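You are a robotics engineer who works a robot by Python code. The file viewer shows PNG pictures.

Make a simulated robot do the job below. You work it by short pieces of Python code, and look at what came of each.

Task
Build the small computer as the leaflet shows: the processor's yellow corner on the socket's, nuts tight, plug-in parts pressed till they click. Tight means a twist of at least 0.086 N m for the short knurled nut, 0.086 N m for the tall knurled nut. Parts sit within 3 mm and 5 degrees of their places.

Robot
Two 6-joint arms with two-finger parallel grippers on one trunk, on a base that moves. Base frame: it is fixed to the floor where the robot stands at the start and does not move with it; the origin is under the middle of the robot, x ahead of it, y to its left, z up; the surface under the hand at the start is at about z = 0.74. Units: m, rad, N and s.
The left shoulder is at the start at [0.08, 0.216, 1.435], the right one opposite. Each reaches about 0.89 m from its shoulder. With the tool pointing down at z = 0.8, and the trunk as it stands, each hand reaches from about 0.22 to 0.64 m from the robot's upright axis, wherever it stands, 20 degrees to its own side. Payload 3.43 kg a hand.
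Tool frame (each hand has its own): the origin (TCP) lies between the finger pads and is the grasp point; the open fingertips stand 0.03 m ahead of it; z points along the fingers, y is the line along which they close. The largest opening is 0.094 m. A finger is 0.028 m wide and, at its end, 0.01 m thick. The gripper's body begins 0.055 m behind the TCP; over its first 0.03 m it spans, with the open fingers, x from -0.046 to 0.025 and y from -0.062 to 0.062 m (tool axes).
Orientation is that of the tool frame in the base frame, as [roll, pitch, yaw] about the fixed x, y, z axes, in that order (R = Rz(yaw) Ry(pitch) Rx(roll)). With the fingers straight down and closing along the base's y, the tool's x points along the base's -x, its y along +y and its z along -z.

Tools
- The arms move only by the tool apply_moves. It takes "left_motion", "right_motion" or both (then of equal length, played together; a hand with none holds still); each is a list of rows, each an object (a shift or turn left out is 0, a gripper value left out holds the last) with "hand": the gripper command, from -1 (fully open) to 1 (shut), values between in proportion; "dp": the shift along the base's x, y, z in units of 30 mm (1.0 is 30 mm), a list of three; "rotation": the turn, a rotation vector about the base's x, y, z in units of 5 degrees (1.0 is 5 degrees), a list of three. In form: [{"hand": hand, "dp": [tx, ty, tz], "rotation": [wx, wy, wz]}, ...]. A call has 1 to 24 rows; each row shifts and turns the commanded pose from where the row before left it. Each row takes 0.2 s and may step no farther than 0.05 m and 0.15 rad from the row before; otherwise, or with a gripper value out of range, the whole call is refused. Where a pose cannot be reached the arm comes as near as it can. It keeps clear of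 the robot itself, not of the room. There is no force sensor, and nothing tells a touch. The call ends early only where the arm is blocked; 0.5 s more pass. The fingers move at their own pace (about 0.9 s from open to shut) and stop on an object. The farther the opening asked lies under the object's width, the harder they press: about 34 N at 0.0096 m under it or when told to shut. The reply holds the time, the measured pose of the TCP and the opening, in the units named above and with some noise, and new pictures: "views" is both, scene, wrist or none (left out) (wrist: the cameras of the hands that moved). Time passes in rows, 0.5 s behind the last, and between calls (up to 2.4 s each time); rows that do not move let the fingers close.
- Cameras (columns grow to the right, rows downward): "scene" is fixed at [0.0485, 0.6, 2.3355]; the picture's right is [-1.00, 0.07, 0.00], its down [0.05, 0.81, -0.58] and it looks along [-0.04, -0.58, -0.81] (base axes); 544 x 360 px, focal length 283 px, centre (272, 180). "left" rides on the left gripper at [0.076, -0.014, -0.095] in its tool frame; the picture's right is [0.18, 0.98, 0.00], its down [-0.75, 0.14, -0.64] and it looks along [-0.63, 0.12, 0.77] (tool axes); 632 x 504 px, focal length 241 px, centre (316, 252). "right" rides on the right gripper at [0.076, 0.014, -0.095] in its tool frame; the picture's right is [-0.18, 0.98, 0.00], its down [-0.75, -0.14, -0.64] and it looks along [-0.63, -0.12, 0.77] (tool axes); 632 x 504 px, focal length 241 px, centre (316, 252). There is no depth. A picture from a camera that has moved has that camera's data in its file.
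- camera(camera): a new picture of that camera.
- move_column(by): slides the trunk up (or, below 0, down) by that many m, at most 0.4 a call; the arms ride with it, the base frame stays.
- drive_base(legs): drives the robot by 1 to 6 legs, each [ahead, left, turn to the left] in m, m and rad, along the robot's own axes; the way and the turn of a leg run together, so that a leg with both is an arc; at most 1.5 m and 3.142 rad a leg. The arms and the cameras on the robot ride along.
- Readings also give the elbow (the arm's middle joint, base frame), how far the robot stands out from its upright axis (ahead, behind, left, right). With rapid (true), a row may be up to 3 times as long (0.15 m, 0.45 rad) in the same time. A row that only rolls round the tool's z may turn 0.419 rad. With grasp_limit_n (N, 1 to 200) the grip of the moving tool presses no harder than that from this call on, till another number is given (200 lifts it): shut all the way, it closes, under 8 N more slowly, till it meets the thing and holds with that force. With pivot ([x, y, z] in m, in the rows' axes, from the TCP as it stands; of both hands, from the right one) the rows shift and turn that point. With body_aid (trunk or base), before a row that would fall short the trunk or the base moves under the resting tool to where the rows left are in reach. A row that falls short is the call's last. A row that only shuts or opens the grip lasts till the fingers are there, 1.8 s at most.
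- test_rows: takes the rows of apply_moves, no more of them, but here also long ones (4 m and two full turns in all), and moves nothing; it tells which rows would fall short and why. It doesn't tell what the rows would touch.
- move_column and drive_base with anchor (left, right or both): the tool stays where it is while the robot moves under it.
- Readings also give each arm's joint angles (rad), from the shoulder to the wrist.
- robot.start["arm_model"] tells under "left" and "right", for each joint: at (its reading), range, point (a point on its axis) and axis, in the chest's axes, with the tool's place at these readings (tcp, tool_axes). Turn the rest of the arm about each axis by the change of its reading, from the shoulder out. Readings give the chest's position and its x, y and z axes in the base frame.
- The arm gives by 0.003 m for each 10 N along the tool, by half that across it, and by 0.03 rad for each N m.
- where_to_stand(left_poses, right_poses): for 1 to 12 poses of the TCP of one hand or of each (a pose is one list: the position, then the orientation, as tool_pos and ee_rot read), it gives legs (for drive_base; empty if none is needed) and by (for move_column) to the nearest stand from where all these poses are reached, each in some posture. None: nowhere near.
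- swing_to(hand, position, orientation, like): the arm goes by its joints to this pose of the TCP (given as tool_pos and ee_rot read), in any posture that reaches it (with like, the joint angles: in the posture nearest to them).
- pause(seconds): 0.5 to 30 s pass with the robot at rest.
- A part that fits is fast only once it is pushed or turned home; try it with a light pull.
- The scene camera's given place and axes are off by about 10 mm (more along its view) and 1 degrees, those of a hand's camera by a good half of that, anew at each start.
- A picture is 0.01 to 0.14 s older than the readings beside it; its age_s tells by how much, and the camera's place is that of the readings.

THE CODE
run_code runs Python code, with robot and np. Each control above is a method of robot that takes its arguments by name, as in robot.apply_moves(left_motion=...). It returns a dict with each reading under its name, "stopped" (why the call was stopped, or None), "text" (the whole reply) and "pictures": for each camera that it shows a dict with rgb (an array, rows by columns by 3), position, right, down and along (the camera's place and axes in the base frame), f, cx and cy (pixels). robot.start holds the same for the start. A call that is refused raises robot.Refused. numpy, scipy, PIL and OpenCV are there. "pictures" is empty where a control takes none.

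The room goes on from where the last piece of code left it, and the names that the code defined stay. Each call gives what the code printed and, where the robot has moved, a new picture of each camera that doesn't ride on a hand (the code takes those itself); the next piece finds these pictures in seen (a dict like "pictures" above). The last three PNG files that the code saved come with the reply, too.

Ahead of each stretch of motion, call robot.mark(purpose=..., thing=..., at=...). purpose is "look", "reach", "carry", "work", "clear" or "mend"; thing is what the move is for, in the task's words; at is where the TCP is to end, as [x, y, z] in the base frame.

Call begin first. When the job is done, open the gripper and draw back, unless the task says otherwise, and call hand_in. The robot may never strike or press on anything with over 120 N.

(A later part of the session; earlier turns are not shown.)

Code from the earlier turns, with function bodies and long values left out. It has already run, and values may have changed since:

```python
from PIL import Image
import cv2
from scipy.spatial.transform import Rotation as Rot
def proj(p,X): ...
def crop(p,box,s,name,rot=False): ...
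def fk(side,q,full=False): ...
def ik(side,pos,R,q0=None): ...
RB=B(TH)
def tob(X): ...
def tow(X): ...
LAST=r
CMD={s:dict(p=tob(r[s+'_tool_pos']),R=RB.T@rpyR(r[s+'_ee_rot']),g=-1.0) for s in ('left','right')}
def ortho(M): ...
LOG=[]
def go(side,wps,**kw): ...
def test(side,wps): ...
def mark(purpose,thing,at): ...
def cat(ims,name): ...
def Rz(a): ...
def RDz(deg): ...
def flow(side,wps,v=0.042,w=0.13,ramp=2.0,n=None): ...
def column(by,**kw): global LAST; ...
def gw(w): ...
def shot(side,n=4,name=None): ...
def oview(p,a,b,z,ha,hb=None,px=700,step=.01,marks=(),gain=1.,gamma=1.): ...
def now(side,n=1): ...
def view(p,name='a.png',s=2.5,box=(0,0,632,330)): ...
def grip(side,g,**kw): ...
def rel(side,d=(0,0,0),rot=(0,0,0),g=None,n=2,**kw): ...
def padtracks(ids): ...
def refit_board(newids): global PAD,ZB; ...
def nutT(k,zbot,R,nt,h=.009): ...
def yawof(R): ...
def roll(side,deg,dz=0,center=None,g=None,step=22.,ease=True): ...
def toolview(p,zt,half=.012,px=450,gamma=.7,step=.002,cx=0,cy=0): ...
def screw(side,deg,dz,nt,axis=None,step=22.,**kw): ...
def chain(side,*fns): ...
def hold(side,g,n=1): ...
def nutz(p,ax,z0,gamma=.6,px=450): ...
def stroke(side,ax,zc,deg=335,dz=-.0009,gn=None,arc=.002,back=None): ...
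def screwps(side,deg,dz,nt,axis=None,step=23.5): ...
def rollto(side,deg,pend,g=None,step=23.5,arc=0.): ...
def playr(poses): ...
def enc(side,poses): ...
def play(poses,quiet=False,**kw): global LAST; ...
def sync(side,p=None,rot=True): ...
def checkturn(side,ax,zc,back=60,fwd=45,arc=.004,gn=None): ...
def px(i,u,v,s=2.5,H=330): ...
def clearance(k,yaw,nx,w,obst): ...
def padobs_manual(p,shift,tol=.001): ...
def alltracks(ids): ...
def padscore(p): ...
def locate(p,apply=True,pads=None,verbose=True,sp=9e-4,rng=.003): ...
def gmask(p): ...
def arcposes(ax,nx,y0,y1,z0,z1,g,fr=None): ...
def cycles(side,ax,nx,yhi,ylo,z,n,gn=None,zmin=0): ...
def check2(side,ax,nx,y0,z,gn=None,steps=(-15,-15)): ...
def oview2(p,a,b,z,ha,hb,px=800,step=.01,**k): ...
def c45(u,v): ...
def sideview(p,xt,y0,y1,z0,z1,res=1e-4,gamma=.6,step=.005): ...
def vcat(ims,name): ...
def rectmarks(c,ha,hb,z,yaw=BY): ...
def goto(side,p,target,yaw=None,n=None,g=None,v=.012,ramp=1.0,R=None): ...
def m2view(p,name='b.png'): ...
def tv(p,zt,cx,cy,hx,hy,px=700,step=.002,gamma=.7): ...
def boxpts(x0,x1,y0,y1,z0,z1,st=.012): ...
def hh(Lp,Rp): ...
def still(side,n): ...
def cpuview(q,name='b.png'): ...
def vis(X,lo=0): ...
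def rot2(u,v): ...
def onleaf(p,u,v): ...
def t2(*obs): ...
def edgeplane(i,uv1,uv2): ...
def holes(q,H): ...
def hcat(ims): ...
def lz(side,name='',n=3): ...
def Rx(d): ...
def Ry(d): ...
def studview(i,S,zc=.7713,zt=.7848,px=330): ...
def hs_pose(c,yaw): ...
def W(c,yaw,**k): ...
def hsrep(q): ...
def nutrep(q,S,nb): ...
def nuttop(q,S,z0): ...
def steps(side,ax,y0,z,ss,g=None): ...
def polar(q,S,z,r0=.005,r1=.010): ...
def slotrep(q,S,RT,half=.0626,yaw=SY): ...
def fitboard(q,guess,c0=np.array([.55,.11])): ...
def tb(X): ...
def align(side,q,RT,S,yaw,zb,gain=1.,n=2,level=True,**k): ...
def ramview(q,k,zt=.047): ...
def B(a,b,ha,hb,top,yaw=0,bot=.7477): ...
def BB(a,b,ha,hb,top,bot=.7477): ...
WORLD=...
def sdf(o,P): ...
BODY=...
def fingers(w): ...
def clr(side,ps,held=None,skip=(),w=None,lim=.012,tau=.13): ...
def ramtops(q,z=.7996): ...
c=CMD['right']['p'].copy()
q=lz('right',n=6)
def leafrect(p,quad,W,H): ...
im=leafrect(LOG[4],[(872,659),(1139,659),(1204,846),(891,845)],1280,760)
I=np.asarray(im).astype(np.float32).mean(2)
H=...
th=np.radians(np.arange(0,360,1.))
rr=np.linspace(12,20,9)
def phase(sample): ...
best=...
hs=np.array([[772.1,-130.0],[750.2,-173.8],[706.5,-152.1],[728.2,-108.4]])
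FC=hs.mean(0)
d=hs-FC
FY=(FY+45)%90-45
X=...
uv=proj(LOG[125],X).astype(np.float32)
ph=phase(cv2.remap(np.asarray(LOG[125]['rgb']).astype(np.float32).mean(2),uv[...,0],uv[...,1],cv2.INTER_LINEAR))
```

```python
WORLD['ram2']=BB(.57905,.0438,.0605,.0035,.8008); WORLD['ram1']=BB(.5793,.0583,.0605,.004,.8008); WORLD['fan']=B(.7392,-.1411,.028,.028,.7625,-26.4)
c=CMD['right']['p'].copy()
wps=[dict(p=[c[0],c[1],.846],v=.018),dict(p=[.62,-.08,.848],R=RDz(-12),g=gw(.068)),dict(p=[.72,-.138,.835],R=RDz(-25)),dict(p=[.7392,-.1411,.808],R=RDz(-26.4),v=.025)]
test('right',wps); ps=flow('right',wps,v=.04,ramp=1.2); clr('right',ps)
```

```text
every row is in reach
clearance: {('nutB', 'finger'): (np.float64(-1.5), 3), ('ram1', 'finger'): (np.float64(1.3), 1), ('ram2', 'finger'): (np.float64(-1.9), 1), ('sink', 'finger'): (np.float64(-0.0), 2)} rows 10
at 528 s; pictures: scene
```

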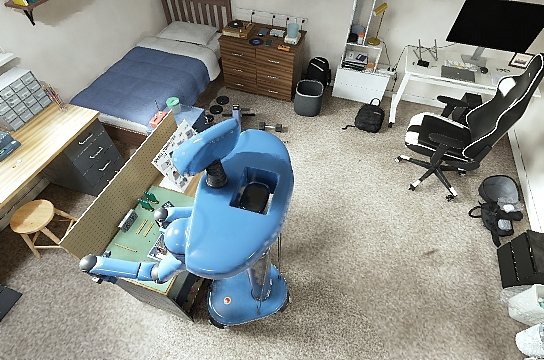

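```python
wps=[dict(p=[c[0],c[1],.846],v=.018),dict(p=[.598,-.02,.848],R=RDz(-6)),dict(p=[.64,-.10,.848],R=RDz(-14),g=gw(.068)),dict(p=[.72,-.138,.835],R=RDz(-25)),dict(p=[.7392,-.1411,.808],R=RDz(-26.4),v=.025)]
ps=flow('right',wps,v=.04,ramp=1.2); clr('right',ps)
mark('reach','fan',[.7392,-.1411,.7805])
play({'right':ps})
q=shot('right',6,'over fan'); print(q['T'],yawof(q['Rt']),q['Rt'][:,2],q['w'])
cat([oview(q,.739,-.141,.762,.042,.042,px=840,step=.005,gamma=.8)],'a.png')
```

```text
clearance: {('nutB', 'finger'): (np.float64(9.2), 1), ('ram1', 'finger'): (np.float64(1.3), 1), ('ram2', 'finger'): (np.float64(-1.9), 1)} rows 10
right t 530.5 cmd [ 0.7393 -0.1412  0.808 ] is-cmd mm [0.3 0.3 1.6] rot err deg [0.5  0.17 0.4 ] w 0.0677 q [-0.033, 0.382, 0.0, 1.36, 0.009, -1.744, 0.518] chest z 1.3197
shot 201 right over fan
[ 0.7397 -0.1405  0.8094] -25.99300268498371 [-0.0026  0.009  -1.    ] 0.0677
at 531 s; pictures: scene, a.png
```

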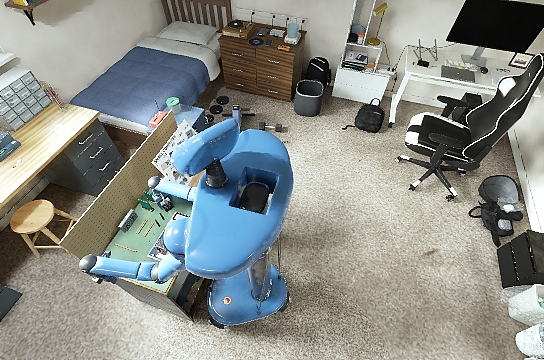

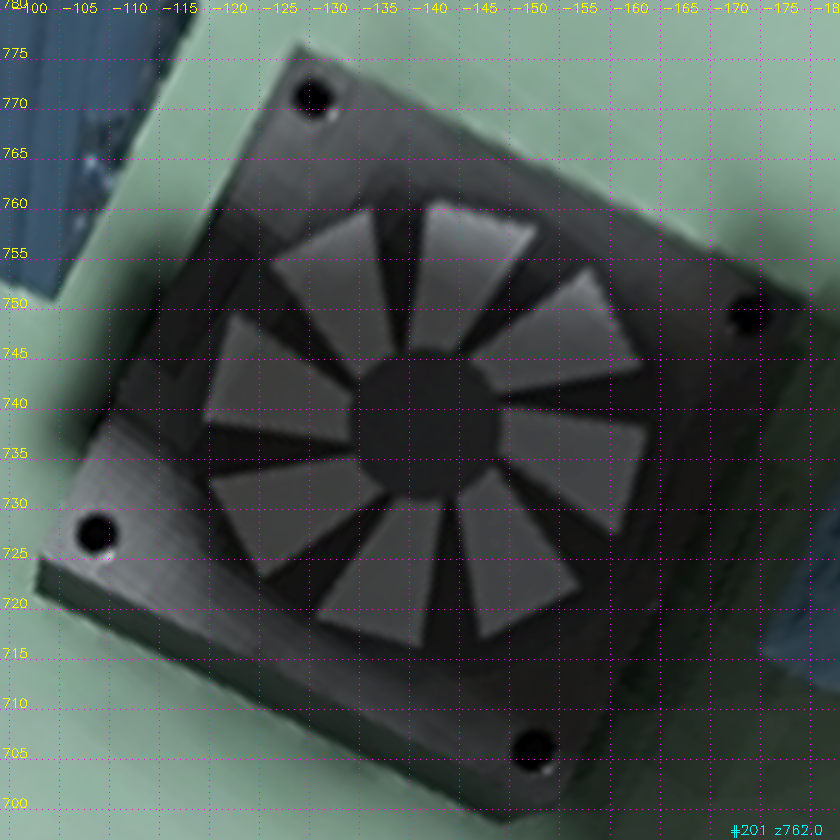

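```python
goto('right',q,[.7385,-.1413,.7815],-26.4,g=gw(.062),v=.014)
T,R=now('right')
if np.linalg.norm(T-[.7385,-.1413,.781])<.0025: grip('right',gw(.046))
qF=shot('right',8,'fan gripped'); print(qF['T'],yawof(qF['Rt']),qF['Rt'][:,2],qF['w'])
zt=qF['T'][2]-.762
cat([tv(qF,zt,0,0,.034,.034,px=850,step=.005,gamma=.7)],'a.png')
# pins on the heat sink, from earlier pictures (new board pose)
HC=tb([.60845,.11435]); FP=[HC+Rz(np.radians(-2.25))[:2,:2]@np.array([sa,sb])*.02445 for sa in(-1,1) for sb in (-1,1)]
vcat([hcat([oview(LOG[i],*f,.809,.007,.007,px=260,step=0,gamma=.9,marks=[(*f,.8105,.001),(*f,.804,.0017)]) for f in FP]) for i in (193,200,181)],'b.png')
```

```text
right t 531.7 cmd [ 0.738  -0.142   0.7801] is-cmd mm [-0.1  0.   2.3] rot err deg [0.42 0.09 0.21] w 0.0618 q [-0.035, 0.375, 0.0, 1.283, -0.002, -1.656, 0.529] chest z 1.3197
right t 532.5 cmd [ 0.738  -0.142   0.7801] is-cmd mm [-0.6  0.2  1.9] rot err deg [0.11 0.09 0.26] w 0.0569 q [-0.038, 0.374, 0.0, 1.283, -0.007, -1.656, 0.531] chest z 1.3197
shot 202 right fan gripped
[ 0.7373 -0.1418  0.7819] -26.520379890752338 [ 0.0017 -0.0079 -1.    ] 0.0569
at 533 s; pictures: scene, a.png, b.png
```

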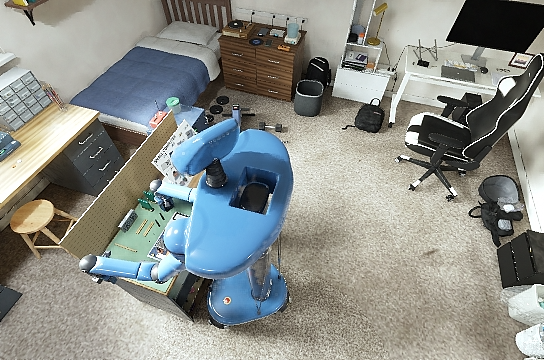

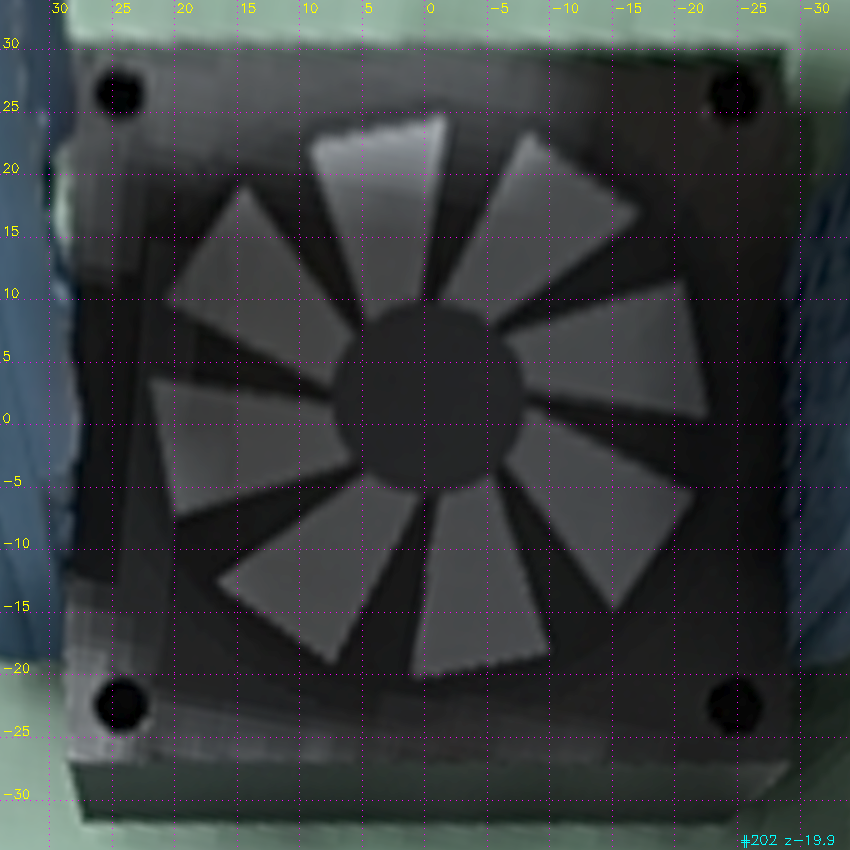

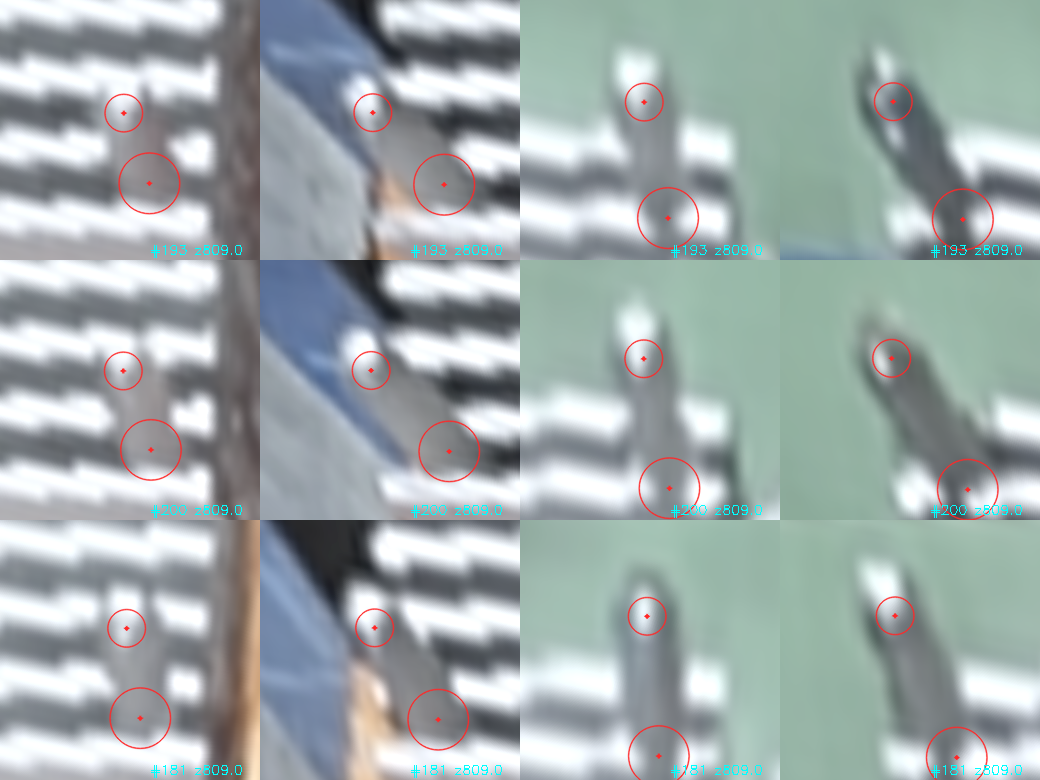

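```python
FH=[np.array([-.00195+sx*.0245,-.0002+sy*.0245,.0335]) for sx in (1,-1) for sy in (1,-1)]; FCt=np.mean(FH,0)
def fanpose(z): R=RDz(-92.25); return np.r_[HC,z]-R@FCt,R
sync('right',qF); c=CMD['right']['p'].copy()
heldfan=boxpts(-.0305,.0266,-.0288,.0284,.0197,.034,.004)
pf,Rf=fanpose(.827)
wps=[dict(p=[c[0],c[1],.805],v=.02),dict(p=[.715,-.125,.862],R=RDz(-40)),dict(p=[.65,.03,.870],R=RDz(-75)),dict(p=pf+[.003,-.012,.006],R=Rf),dict(p=pf,v=.012)]
test('right',wps); ps=flow('right',wps,v=.04,ramp=1.5); clr('right',ps,heldfan,skip=('fan',)); print(hh(still('left',1),ps).min())
```

```text
every row is in reach
clearance: {('ant2', 'held'): (np.float64(8.1), 6), ('ant2', 'finger'): (np.float64(10.3), 6), ('nutB', 'held'): (np.float64(5.2), 14), ('nutA', 'held'): (np.float64(5.3), 13)} rows 13
72.0
at 533 s; pictures: scene
```

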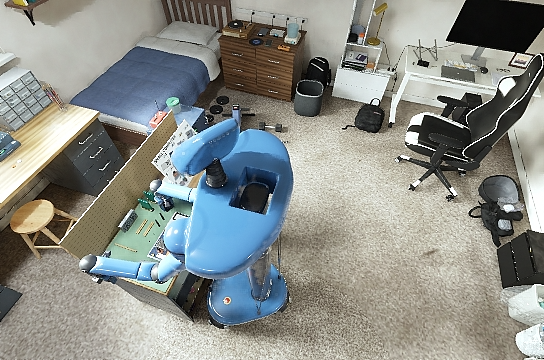

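```python
mark('carry','fan',fanpose(.804)[0])
play({'right':ps}); del WORLD['fan']
q=lz('right',n=6)
def fanrep(q):
    h=np.array(holes(q,FH)); c=h.mean(0); print('   fan-sink',((c[:2]-HC)*1e3).round(2),'bottom z',(h[:,2]*1e3).round(1),'yaw err %.2f'%(yawof(q['Rt'])+92.25)); return c
fanrep(q)
view(q,'a.png',2,(0,0,632,504))
cat([tv(q,zt,0,0,.034,.034,px=500,step=.005,gamma=.7),hcat([oview(q,*f,.809,.007,.007,px=260,step=0,gamma=.9,marks=[(*f,.8128,.001),(*f,.804,.0017)]) for f in (FP[1],FP[3])])],'b.png')
```

```text
right t 535.4 cmd [0.6137 0.1142 0.8605] is-cmd mm [ 1.4  0.9 -1.1] rot err deg [-0.05  0.12  0.05] w 0.0569 q [-0.642, 0.333, 0.0, 1.59, 0.0, -1.925, 2.281] chest z 1.3197
shot 203 right 
   located [615.27 115.7  859.55] cmd [613.7 114.2 860.5] dz -1.0 tilt [-0.0018 -0.0009] yaw -92.21 w 0.0569
   fan-sink [1.52 1.44] bottom z [826.  826.1 826.  826.1] yaw err 0.04
at 535 s; pictures: scene, a.png, b.png
```

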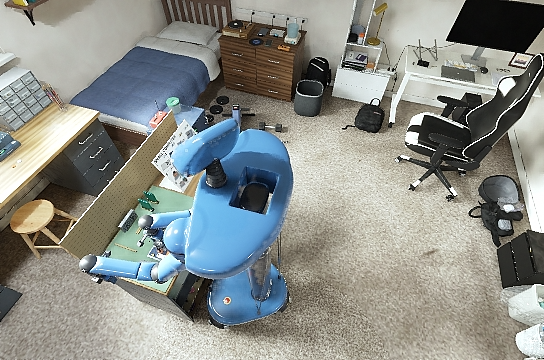

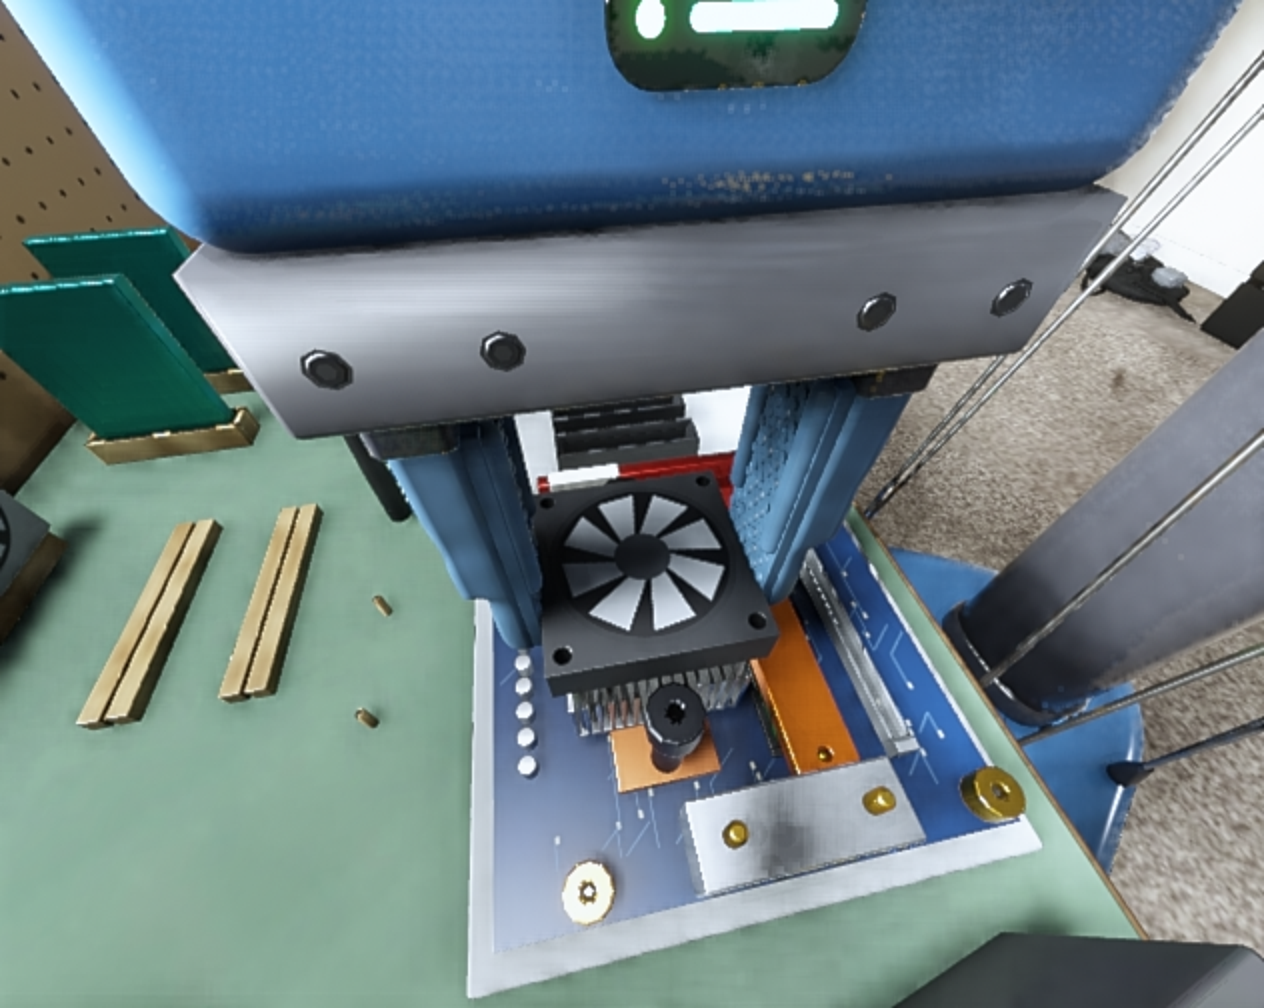

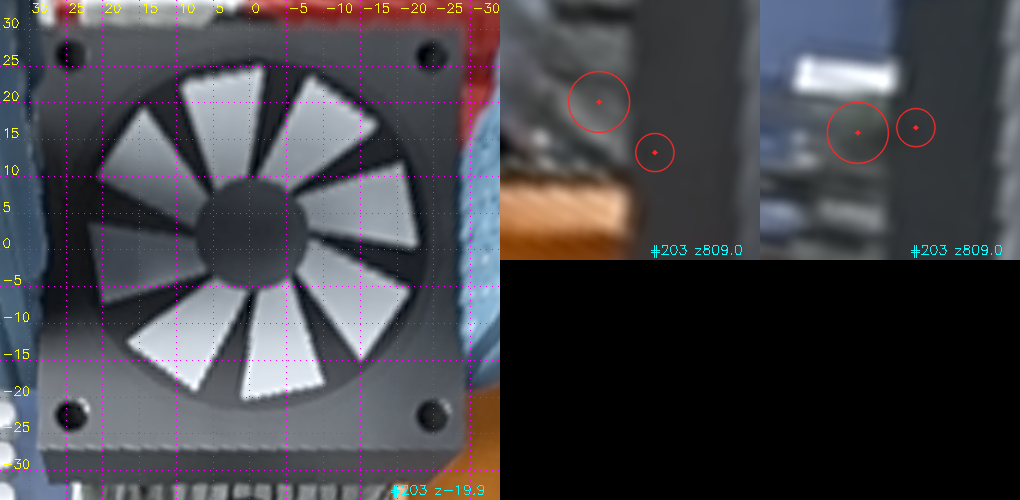

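```python
c=CMD['right']['p'].copy()
go('right',[dict(p=c+[-.0012,-.0012,-.003],n=1),dict(p=c+[-.0012,-.0012,-.0114],n=2)],quiet=True)
q=lz('right',n=6); fanrep(q)
```

```text
shot 204 right 
   located [613.91 114.02 847.85] cmd [612.6 113.1 849.1] dz -1.3 tilt [-0.0028 -0.0009] yaw -92.16 w 0.0569
   fan-sink [ 0.12 -0.24] bottom z [814.3 814.4 814.3 814.4] yaw err 0.09
at 536 s; pictures: scene
```

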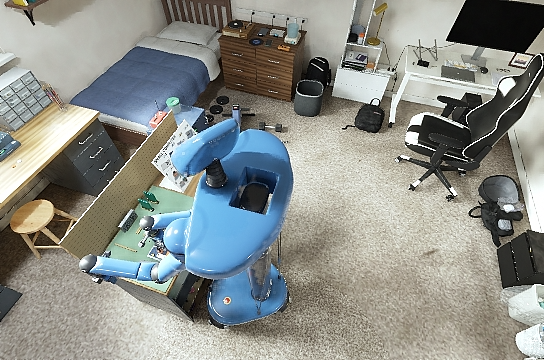

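```python
rel('right',(0,0,-5.4),n=2,quiet=True); q=lz('right',n=4); fanrep(q)
if q['T'][2]-CMD['right']['p'][2]<.0003:
    rel('right',(0,0,-5.4),n=2,quiet=True); q=lz('right',n=4); fanrep(q)
cat([tv(l,zt,0,0,.034,.034,px=600,step=.005,gamma=.7) for l in (LOG[204],q)],'b.png')
```

```text
shot 205 right 
   located [613.95 114.05 843.36] cmd [612.6 113.1 843.7] dz -0.4 tilt [-0.0021 -0.0012] yaw -92.15 w 0.0569
   fan-sink [ 0.19 -0.22] bottom z [809.8 809.9 809.8 809.9] yaw err 0.10
shot 206 right 
   located [613.36 113.79 839.13] cmd [612.6 113.1 838.3] dz 0.8 tilt [-0.0012  0.    ] yaw -92.19 w 0.0569
   fan-sink [-0.37 -0.44] bottom z [805.6 805.7 805.6 805.7] yaw err 0.06
at 538 s; pictures: scene, b.png
```

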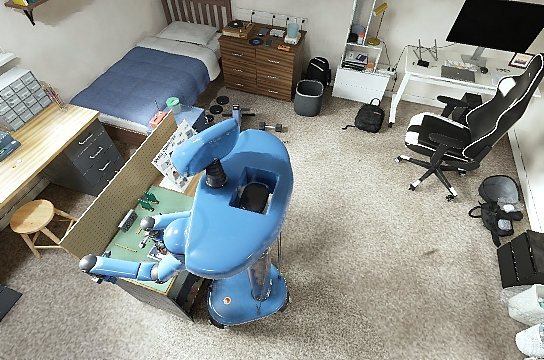

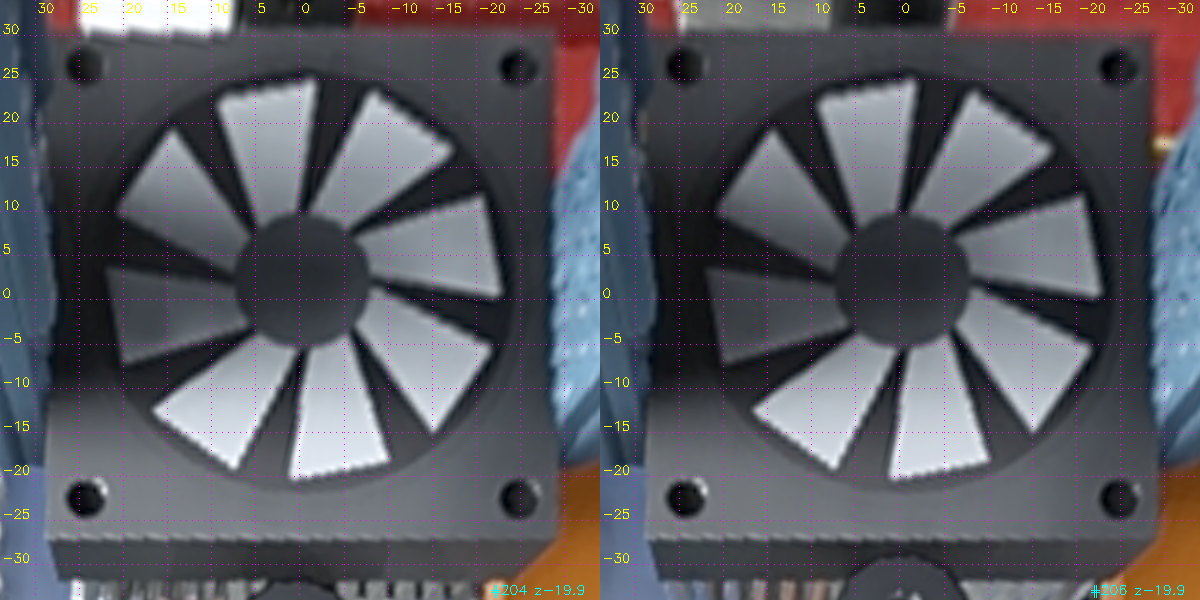

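```python
mark('work','fan: press home, light pull',[.6134,.1138,.8375])
rel('right',(0,0,-6.6),n=3,quiet=True); q=lz('right',n=4); fanrep(q)
cat([tv(l,zt,0,0,.034,.034,px=600,step=.005,gamma=.7) for l in (LOG[204],q)],'b.png')
```

```text
shot 207 right 
   located [613.99 114.14 838.51] cmd [612.6 113.1 831.7] dz 6.8 tilt [-0.0053 -0.0048] yaw -92.18 w 0.0569
   fan-sink [ 0.12 -0.25] bottom z [804.8 805.  805.  805.3] yaw err 0.07
at 539 s; pictures: scene, b.png
```

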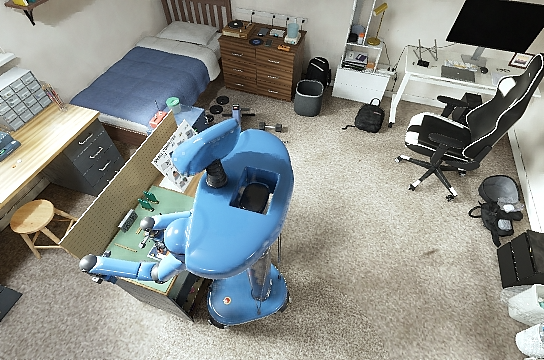

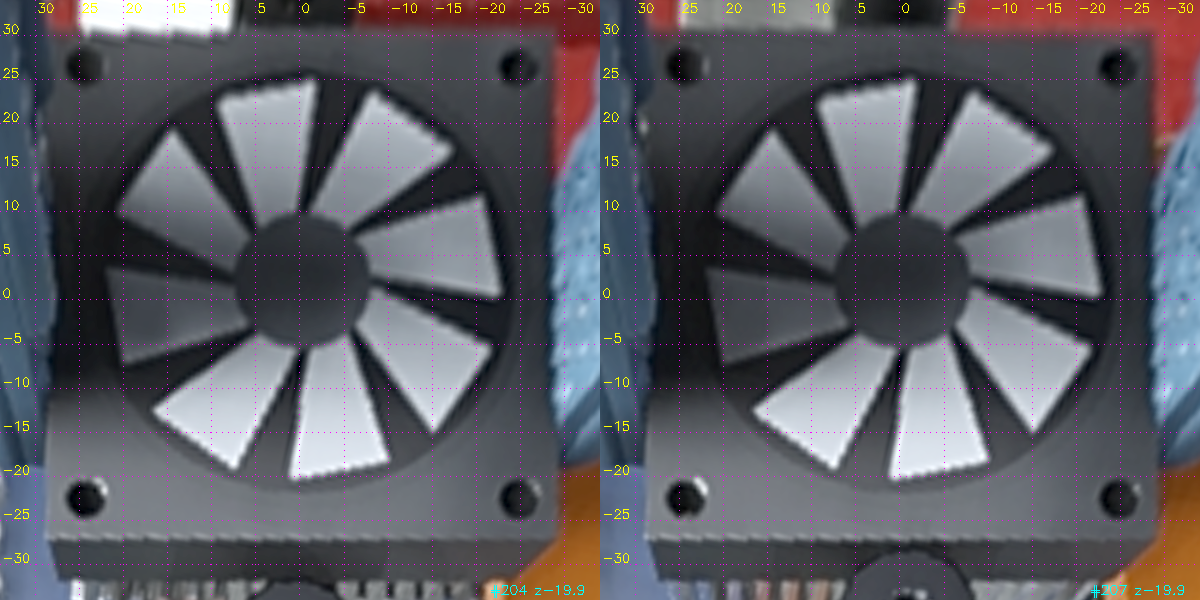

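```python
c=CMD['right']['p'].copy()
go('right',[dict(p=[c[0],c[1],.8415],n=3)],quiet=True); q=lz('right',n=6); fanrep(q)
```

```text
shot 208 right 
   located [613.95 114.06 838.47] cmd [612.6 113.1 841.6] dz -3.1 tilt [-0.0051 -0.0038] yaw -92.18 w 0.0569
   fan-sink [ 0.08 -0.3 ] bottom z [804.8 805.  805.  805.2] yaw err 0.07
at 539 s; pictures: scene
```

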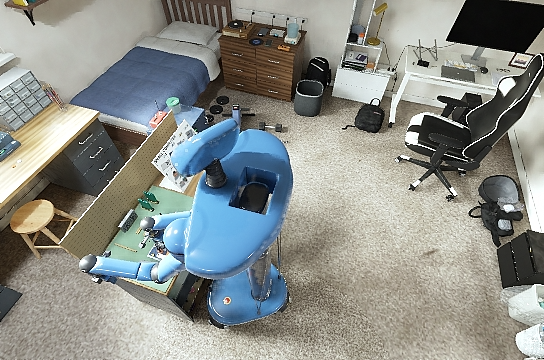

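```python
def wpose(p,R):
    Rw=RB@R; return [float(x) for x in tow(p)]+[float(x) for x in Rot.from_matrix(Rw).as_euler('xyz')]
print(robot.where_to_stand(right_poses=[wpose([.8925,.046,.842],RDz(-91)),wpose([.8925,.046,.87],RDz(-91))])['text'])
print(robot.where_to_stand(left_poses=[wpose([.8925,.046,.842],RDz(89)),wpose([.8925,.046,.87],RDz(89))])['text'])
```

```text
legs: [[0.6, 0.675, 0.0]]
by: 0.0
legs: [[-0.075, 0.0, 0.0], [0.0, 0.0, -1.047]]
by: -0.1
at 539 s; pictures: scene
```

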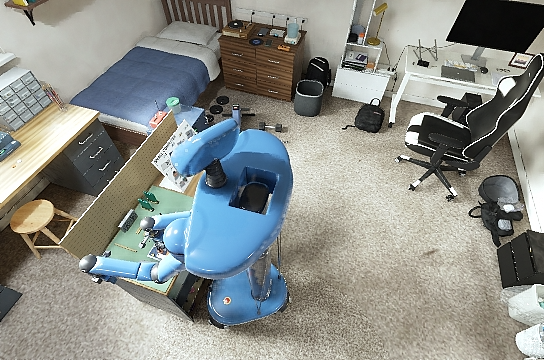

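```python
def ikb(side,p,R,cz,q0=None):
    Rc=ortho(np.array(LAST['chest axes']).T); cp=np.array(LAST['chest position']).copy(); cp[2]=cz
    if q0 is None:
        q0=np.array(LAST[side+'_joint angles']).copy(); q0[[1,3,5]]=(.9,.6,-1.5); y=np.radians(yawof(R)); q0[0]=-.3; q0[6]=(y-q0[0]) if side=='left' else (-y-q0[0])
    return ik(side,Rc.T@(tow(p)-cp),Rc.T@RB@R,q0)
for side,yaw,bs,leans in (('right',-91,(.046,.025),(0,10,20,30)),('left',89,(.046,.067),(0,-10,-20,-30))):
    for b in bs:
        for ln in leans:
            R=Rx(ln)@RDz(yaw); row=[]
            for cz in (1.10,1.14,1.18,1.22,1.26):
                qq,e=ikb(side,np.array([.8925,b,.842]),R,cz); row.append('%.2f:%s'%(cz,('q4=%.2f'%qq[3]) if e<3e-4 else 'x%.0f'%(e*1e3)))
            print(side,b,ln,row)
```

```text
right 0.046 0 ['1.10:q4=0.48', '1.14:q4=0.34', '1.18:x4', '1.22:x12', '1.26:x21']
right 0.046 10 ['1.10:q4=0.65', '1.14:q4=0.59', '1.18:q4=0.45', '1.22:x4', '1.26:x13']
right 0.046 20 ['1.10:q4=0.75', '1.14:q4=0.69', '1.18:q4=0.58', '1.22:q4=0.35', '1.26:x9']
right 0.046 30 ['1.10:q4=0.80', '1.14:q4=0.73', '1.18:q4=0.63', '1.22:q4=0.42', '1.26:x8']
right 0.025 0 ['1.10:q4=0.60', '1.14:q4=0.52', '1.18:q4=0.33', '1.22:x6', '1.26:x16']
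right 0.025 10 ['1.10:q4=0.72', '1.14:q4=0.66', '1.18:q4=0.56', '1.22:q4=0.31', '1.26:x9']
right 0.025 20 ['1.10:q4=0.80', '1.14:q4=0.74', '1.18:q4=0.65', '1.22:q4=0.48', '1.26:x5']
right 0.025 30 ['1.10:q4=0.83', '1.14:q4=0.77', '1.18:q4=0.67', '1.22:q4=0.50', '1.26:x5']
left 0.046 0 ['1.10:x3', '1.14:x7', '1.18:x12', '1.22:x20', '1.26:x29']
left 0.046 -10 ['1.10:q4=0.48', '1.14:q4=0.34', '1.18:x5', '1.22:x12', '1.26:x22']
left 0.046 -20 ['1.10:q4=0.61', '1.14:q4=0.52', '1.18:q4=0.29', '1.22:x8', '1.26:x18']
left 0.046 -30 ['1.10:q4=0.67', '1.14:q4=0.58', '1.18:q4=0.41', '1.22:x6', '1.26:x17']
left 0.067 0 ['1.10:q4=0.37', '1.14:x2', '1.18:x7', '1.22:x15', '1.26:x24']
left 0.067 -10 ['1.10:q4=0.57', '1.14:q4=0.49', '1.18:x0', '1.22:x8', '1.26:x18']
left 0.067 -20 ['1.10:q4=0.67', '1.14:q4=0.59', '1.18:q4=0.45', '1.22:x4', '1.26:x14']
left 0.067 -30 ['1.10:q4=0.71', '1.14:q4=0.63', '1.18:q4=0.49', '1.22:x4', '1.26:x15']
at 539 s; pictures: none, as the robot has not moved
```

```python
def planeim(p,a,b0,b1,z0,z1,res=.0005):
    Bb,Z=np.meshgrid(np.arange(b0,b1,res),np.arange(z1,z0,-res)); X=np.stack([np.full_like(Bb,a),Bb,Z],-1)
    uv=proj(p,X).astype(np.float32); g=np.asarray(p['rgb']).astype(np.float32).mean(2)
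    im=cv2.remap(g,uv[...,0],uv[...,1],cv2.INTER_LINEAR,borderValue=np.nan); ok=cv2.remap(gmask(p).astype(np.float32),uv[...,0],uv[...,1],cv2.INTER_LINEAR)>.99
    return np.where(ok,im,np.nan)
def ncc(A,Bm):
    def hp(x):
        m=np.isfinite(x); y=np.where(m,x,0).astype(np.float32); w=cv2.GaussianBlur(m.astype(np.float32),(0,0),10); return np.where(m,y/(cv2.GaussianBlur(y,(0,0),10)/np.maximum(w,1e-3)+1)-1,np.nan)
    A,Bm=hp(A),hp(Bm); m=np.isfinite(A)&np.isfinite(Bm); return np.corrcoef(A[m],Bm[m])[0,1],m.sum()
for i,j,box in ((84,88,(.04,.15,.77,.86)),(86,90,(.06,.17,.77,.86)),(87,92,(-.10,0,.80,.87)),(125,127,(-.25,-.16,.78,.87))):
    r=[(round(ncc(planeim(LOG[i],a,*box),planeim(LOG[j],a,*box))[0],2),round(a*1e3)) for a in np.arange(.925,.975,.001)]
    print(i,j,sorted(r)[::-1][:3])
sideview(LOG[188],.025,-.075,.075,-.10,-.045,res=1.2e-4,gamma=.8).save('a.png')
print([(l['id'],l['side']) for l in LOG if 'T' in l and False])
s=robot.camera(camera='scene')['pictures']['scene']; crop(s,(70,200,190,300),9,'c.png')
```

```text
84 88 [(np.float64(0.85), 949), (np.float64(0.83), 948), (np.float64(0.79), 950)]
86 90 [(np.float64(0.6), 951), (np.float64(0.59), 950), (np.float64(0.55), 952)]
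87 92 [(np.float64(0.49), 946), (np.float64(0.45), 945), (np.float64(0.4), 947)]
125 127 [(np.float64(0.53), 941), (np.float64(0.53), 940), (np.float64(0.51), 942)]
[]
at 539 s; pictures: a.png, c.png
```

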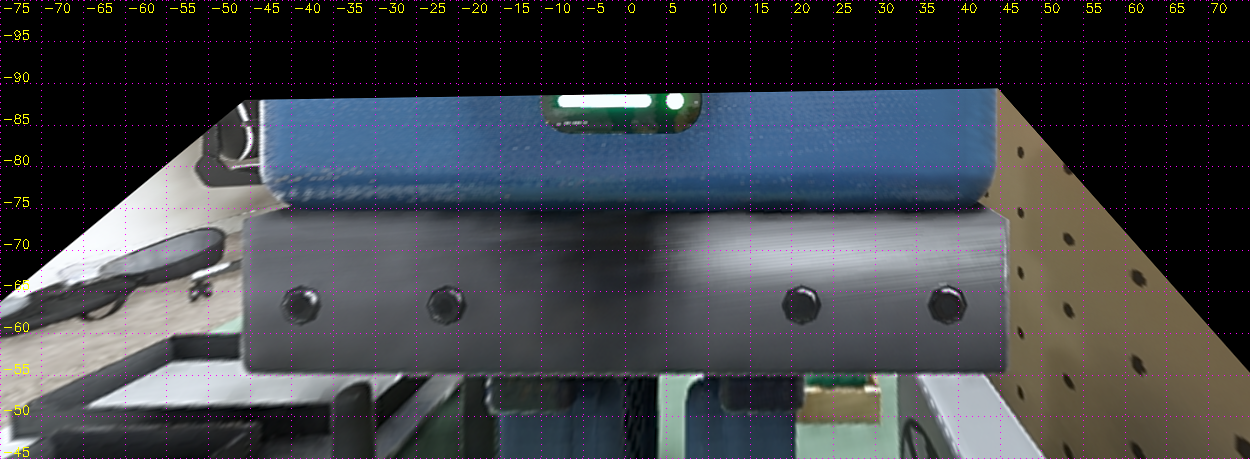

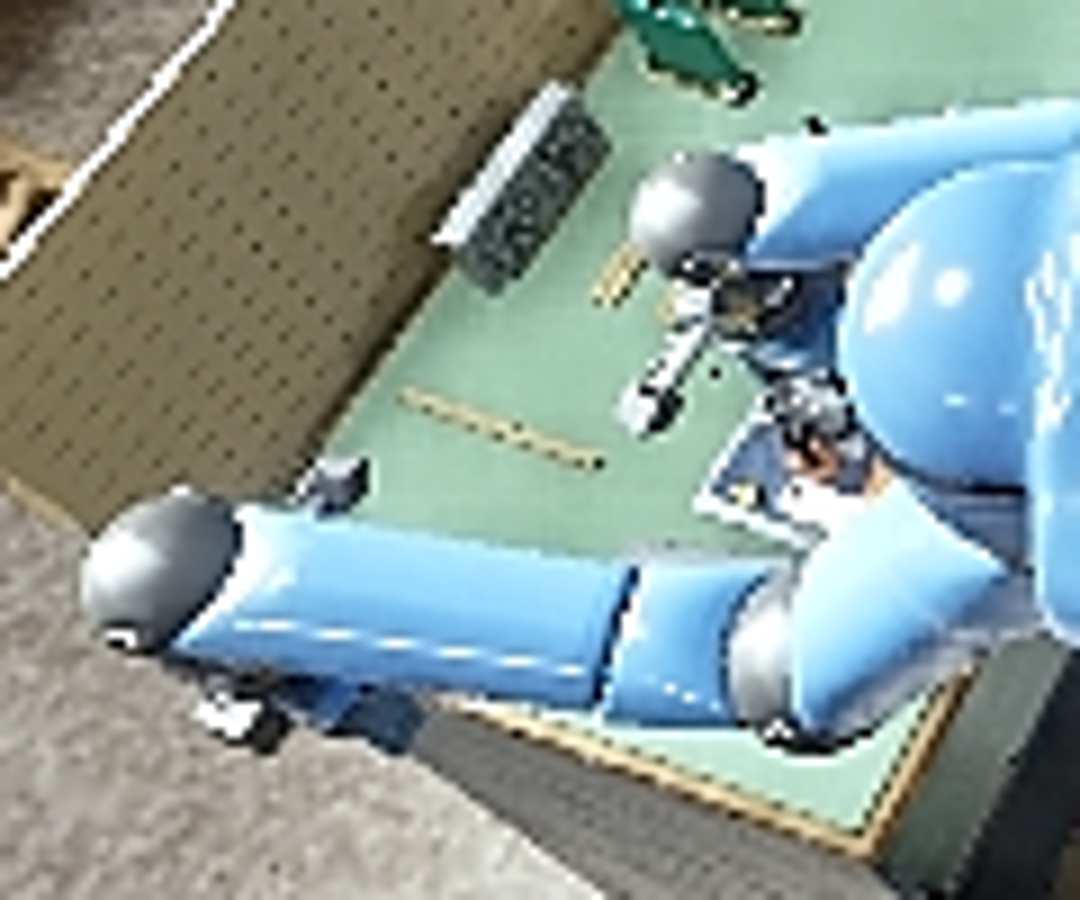

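```python
BODY=np.r_[BODY,boxpts(-.085,-.045,-.025,.025,-.17,-.10)]
WORLD['fan']=BB(.6084,.1143,.029,.029,.8195)
def elbow(side,p,R,cz):
    qq,e=ikb(side,np.array(p),R,cz); T,A,pts=fk(side,qq,True); Rc=ortho(np.array(LAST['chest axes']).T); cp=np.array(LAST['chest position']).copy(); cp[2]=cz
    return qq.round(2),round(e,4),tob(cp+Rc@pts[3]).round(3),tob(cp+Rc@pts[5]).round(3)
print(elbow('left',[.81,.42,.805],RDz(89),1.15)); print(elbow('right',[.885,.035,.88],RDz(-91),1.15)); print(elbow('right',[.8925,.035,.842],RDz(-91),1.15))
c=CMD['right']['p'].copy()
Rw=[dict(p=[c[0]+.0012,c[1]+.001,.868],v=.016),dict(p=[.72,.08,.905],g=gw(.032)),dict(p=[.81,.055,.985]),dict(p=[.884,.035,1.05],R=RDz(-91))]
Lw=[dict(p=[.81,.42,.975])]
test('right',Rw); test('left',Lw)
CMD['right']['g']=gw(.062); R=flow('right',Rw,v=.045,ramp=1.2); clr('right',R); CMD['right']['g']=gw(.046)
```

```text
(array([ 0.25,  0.8 ,  0.  ,  1.16, -0.  , -1.96,  1.28]), np.float64(0.0), array([0.514, 0.336, 0.923]), array([0.81, 0.42, 1.01]))
(array([-0.29,  1.17,  0.  ,  0.64,  0.  , -1.81,  1.91]), np.float64(0.0), array([ 0.584, -0.064,  1.044]), array([0.885, 0.035, 1.085]))
(array([-0.28,  1.22,  0.  ,  0.42,  0.  , -1.64,  1.9 ]), np.float64(0.0), array([ 0.589, -0.064,  1.062]), array([0.893, 0.035, 1.047]))
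every row is in reach
every row is in reach
clearance: {('sink', 'finger'): (np.float64(1.7), 1), ('fan', 'finger'): (np.float64(1.2), 1)} rows 11
at 539 s; pictures: scene
```

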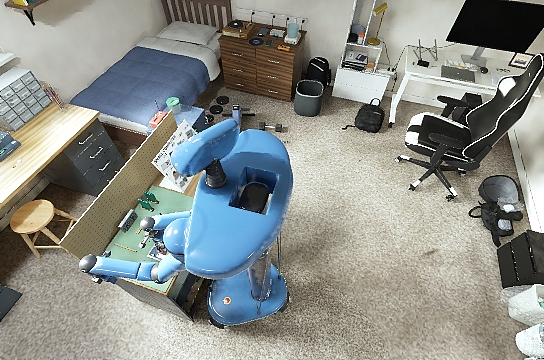

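```python
mark('clear','fan',[c[0],c[1],.868])
go('right',[dict(p=[c[0]+.0006,c[1]+.0003,.8395],n=1)],quiet=True)
grip('right',gw(.063),quiet=True)
c=CMD['right']['p'].copy()
Rw[0]=dict(p=[c[0],c[1],.868],v=.016)
R=flow('right',Rw,v=.045,ramp=1.2); L=flow('left',Lw,v=.02,ramp=2)
mark('reach','graphics card',[.8925,.035,.842])
if play({'right':R,'left':L}):
    column(-.17)
q=shot('right',6,'over gpu'); print(q['T'],yawof(q['Rt']),q['Rt'][:,2],q['w'])
view(q,'a.png',2,(0,0,632,504))
vcat([oview(q,.893,.046,.8313,.022,.075,px=1100,step=.005,gamma=.9)],'b.png')
```

```text
right t 543.4 cmd [0.8841 0.035  1.0501] is-cmd mm [-1.6  1.2 -0.9] rot err deg [ 0.  -0.1 -0.2] w 0.0318 q [-0.29, 1.161, 0.0, 0.668, 0.0, -1.826, 1.913] chest z 1.3198
left t 543.4 cmd [0.8099 0.4199 0.9749] is-cmd mm [-0.9  0.4  0.6] rot err deg [-0.04 -0.15 -0.5 ] w 0.0302 q [0.246, 0.799, 0.0, 1.162, -0.003, -1.962, 1.269] chest z 1.3198
left t 546.1 cmd [0.8099 0.4199 0.8049] is-cmd mm [-0.3  0.9  1.9] rot err deg [ 0.03 -0.25 -0.49] w 0.0302 q [0.248, 0.801, 0.0, 1.159, -0.003, -1.96, 1.267] chest z 1.1506
right t 546.1 cmd [0.8841 0.035  0.8801] is-cmd mm [-2.2  0.5 -0.9] rot err deg [ 0.11 -0.29 -0.31] w 0.0318 q [-0.29, 1.154, 0.0, 0.677, 0.0, -1.826, 1.915] chest z 1.1506
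shot 209 right over gpu
[0.882  0.0355 0.8792] -91.3007136996408 [ 0.0053  0.0019 -1.    ] 0.0318
at 546 s; pictures: scene, a.png, b.png
```

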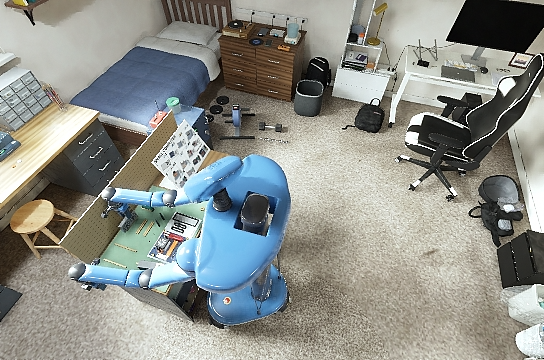

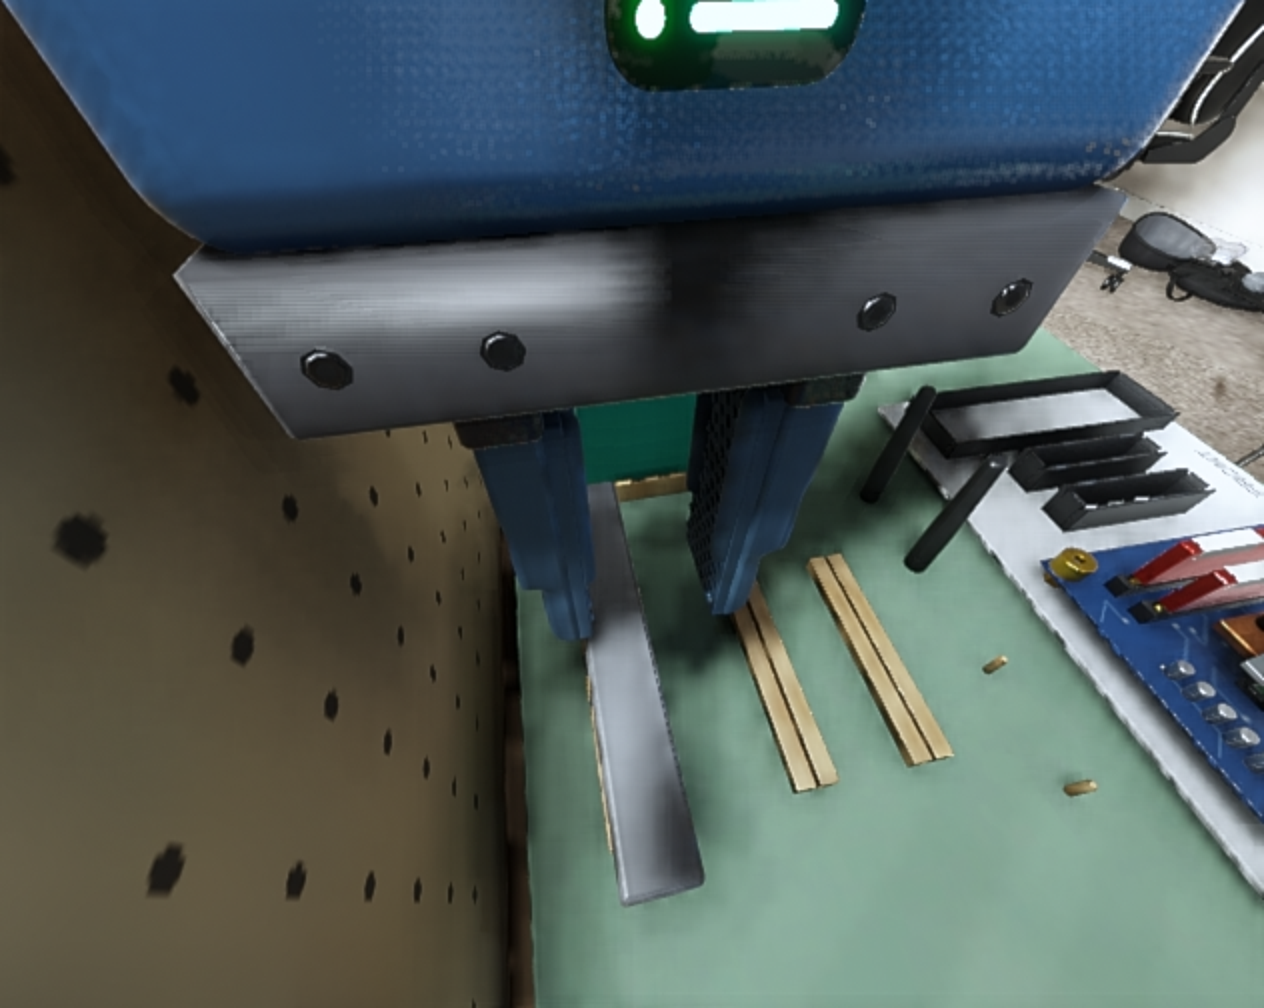

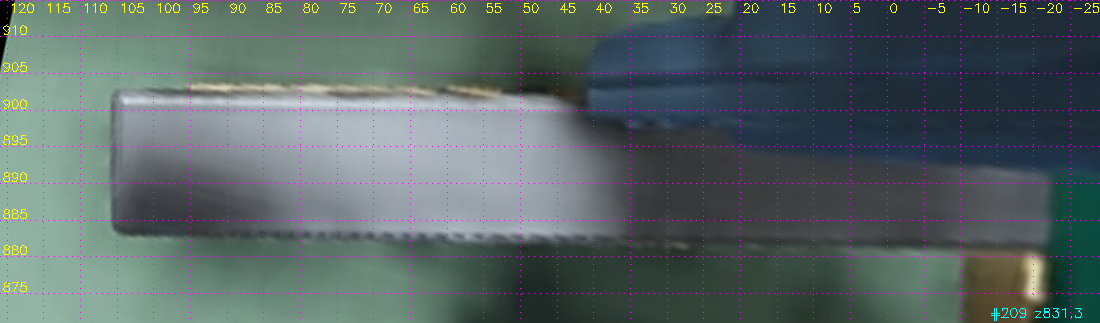

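```python
import inspect
for k,v in WORLD.items(): print(k, v)
print(type(LOG[2]), LOG[2].keys())
from PIL import Image
view(LOG[2],'l2.png',s=2.2,box=(0,0,632,504))
view(LOG[209],'c209.png',s=2.2,box=(0,0,632,504))
Image.fromarray(seen['scene']['rgb']).resize((1088*1,720),Image.LANCZOS).save('sc.png')
```

```text
nutB {'c': array([0.6119, 0.0732, 0.7849]), 'h': array([0.0078, 0.0078, 0.0371]), 'R': array([[ 0.9993,  0.0384,  0.    ],
       [-0.0384,  0.9993, -0.    ],
       [-0.    ,  0.    ,  1.    ]])}
nutA {'c': array([0.615 , 0.1514, 0.7849]), 'h': array([0.0078, 0.0078, 0.0371]), 'R': array([[ 0.9993,  0.0384,  0.    ],
       [-0.0384,  0.9993, -0.    ],
       [-0.    ,  0.    ,  1.    ]])}
sink {'c': array([0.6134, 0.1122, 0.7799]), 'h': array([0.0285, 0.0285, 0.0322]), 'R': array([[ 0.9993,  0.0384,  0.    ],
       [-0.0384,  0.9993, -0.    ],
       [-0.    ,  0.    ,  1.    ]])}
port {'c': array([0.5832, 0.1795, 0.7681]), 'h': array([0.033 , 0.012 , 0.0204]), 'R': array([[ 0.9993,  0.0384,  0.    ],
       [-0.0384,  0.9993, -0.    ],
       [-0.    ,  0.    ,  1.    ]])}
apin1 {'c': array([0.5622, 0.1819, 0.7729]), 'h': array([0.003 , 0.003 , 0.0252]), 'R': array([[ 0.9993,  0.0384,  0.    ],
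       [-0.0384,  0.9993, -0.    ],
       [-0.    ,  0.    ,  1.    ]])}
apin2 {'c': array([0.6052, 0.1801, 0.7729]), 'h': array([0.003 , 0.003 , 0.0252]), 'R': array([[ 0.9993,  0.0384,  0.    ],
       [-0.0384,  0.9993, -0.    ],
       [-0.    ,  0.    ,  1.    ]])}
board {'c': array([0.5848, 0.1055, 0.7619]), 'h': array([0.088 , 0.088 , 0.0141]), 'R': array([[ 0.9993,  0.0384,  0.    ],
       [-0.0384,  0.9993, -0.    ],
       [-0.    ,  0.    ,  1.    ]])}
ram1 {'c': array([0.5833, 0.0568, 0.7742]), 'h': array([0.0605, 0.004 , 0.0265]), 'R': array([[ 0.9993,  0.0384,  0.    ],
       [-0.0384,  0.9993, -0.    ],
       [-0.    ,  0.    ,  1.    ]])}
dh {'c': array([ 0.5917, -0.0147,  0.7604]), 'h': array([0.039 , 0.026 , 0.0126]), 'R': array([[ 0.9993,  0.0384,  0.    ],
       [-0.0384,  0.9993, -0.    ],
       [-0.    ,  0.    ,  1.    ]])}
frame {'c': array([ 0.5764, -0.0859,  0.7564]), 'h': array([0.081 , 0.023 , 0.0086]), 'R': array([[ 0.9993,  0.0384,  0.    ],
       [-0.0384,  0.9993, -0.    ],
       [-0.    ,  0.    ,  1.    ]])}
ant1 {'c': array([0.718 , 0.002 , 0.7843]), 'h': array([0.005 , 0.005 , 0.0366]), 'R': array([[1., 0., 0.],
       [0., 1., 0.],
       [0., 0., 1.]])}
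ant2 {'c': array([ 0.718 , -0.05  ,  0.7843]), 'h': array([0.005 , 0.005 , 0.0366]), 'R': array([[1., 0., 0.],
       [0., 1., 0.],
       [0., 0., 1.]])}
gpu {'c': array([0.893 , 0.046 , 0.7896]), 'h': array([0.011 , 0.064 , 0.0419]), 'R': array([[ 0.9999,  0.0157,  0.    ],
       [-0.0157,  0.9999, -0.    ],
       [-0.    ,  0.    ,  1.    ]])}
drive1 {'c': array([ 0.854 , -0.0895,  0.7966]), 'h': array([0.0355, 0.005 , 0.0489]), 'R': array([[1., 0., 0.],
       [0., 1., 0.],
       [0., 0., 1.]])}
drive2 {'c': array([ 0.854 , -0.1495,  0.7966]), 'h': array([0.0355, 0.005 , 0.0489]), 'R': array([[1., 0., 0.],
       [0., 1., 0.],
       [0., 0., 1.]])}
psu {'c': array([0.5915, 0.2585, 0.7886]), 'h': array([0.0755, 0.0195, 0.0409]), 'R': array([[ 0.9877, -0.1564,  0.    ],
       [ 0.1564,  0.9877,  0.    ],
       [ 0.    ,  0.    ,  1.    ]])}
peg {'c': array([0.968 , 0.    , 1.0238]), 'h': array([0.02  , 1.    , 0.2762]), 'R': array([[1., 0., 0.],
       [0., 1., 0.],
       [0., 0., 1.]])}
leaf {'c': array([ 0.776, -0.49 ,  0.876]), 'h': array([0.15 , 0.214, 0.004]), 'R': array([[ 0.506 , -0.    , -0.8625],
       [ 0.    ,  1.    , -0.    ],
       [ 0.8625,  0.    ,  0.506 ]])}
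ram2 {'c': array([0.5827, 0.0423, 0.7742]), 'h': array([0.0605, 0.0035, 0.0265]), 'R': array([[ 0.9993,  0.0384,  0.    ],
       [-0.0384,  0.9993, -0.    ],
       [-0.    ,  0.    ,  1.    ]])}
fan {'c': array([0.6134, 0.1122, 0.7836]), 'h': array([0.029 , 0.029 , 0.0359]), 'R': array([[ 0.9993,  0.0384,  0.    ],
       [-0.0384,  0.9993, -0.    ],
       [-0.    ,  0.    ,  1.    ]])}
<class 'dict'> dict_keys(['position', 'right', 'down', 'along', 'f', 'cx', 'cy', 'age_s', 'rgb', 'side', 'cmd', 'meas', 'q', 'chest', 'w', 'id', 'name', 'raw', 'T', 'Rt', 'T0', 'Rt0'])
at 546 s; pictures: l2.png, c209.png, sc.png
```

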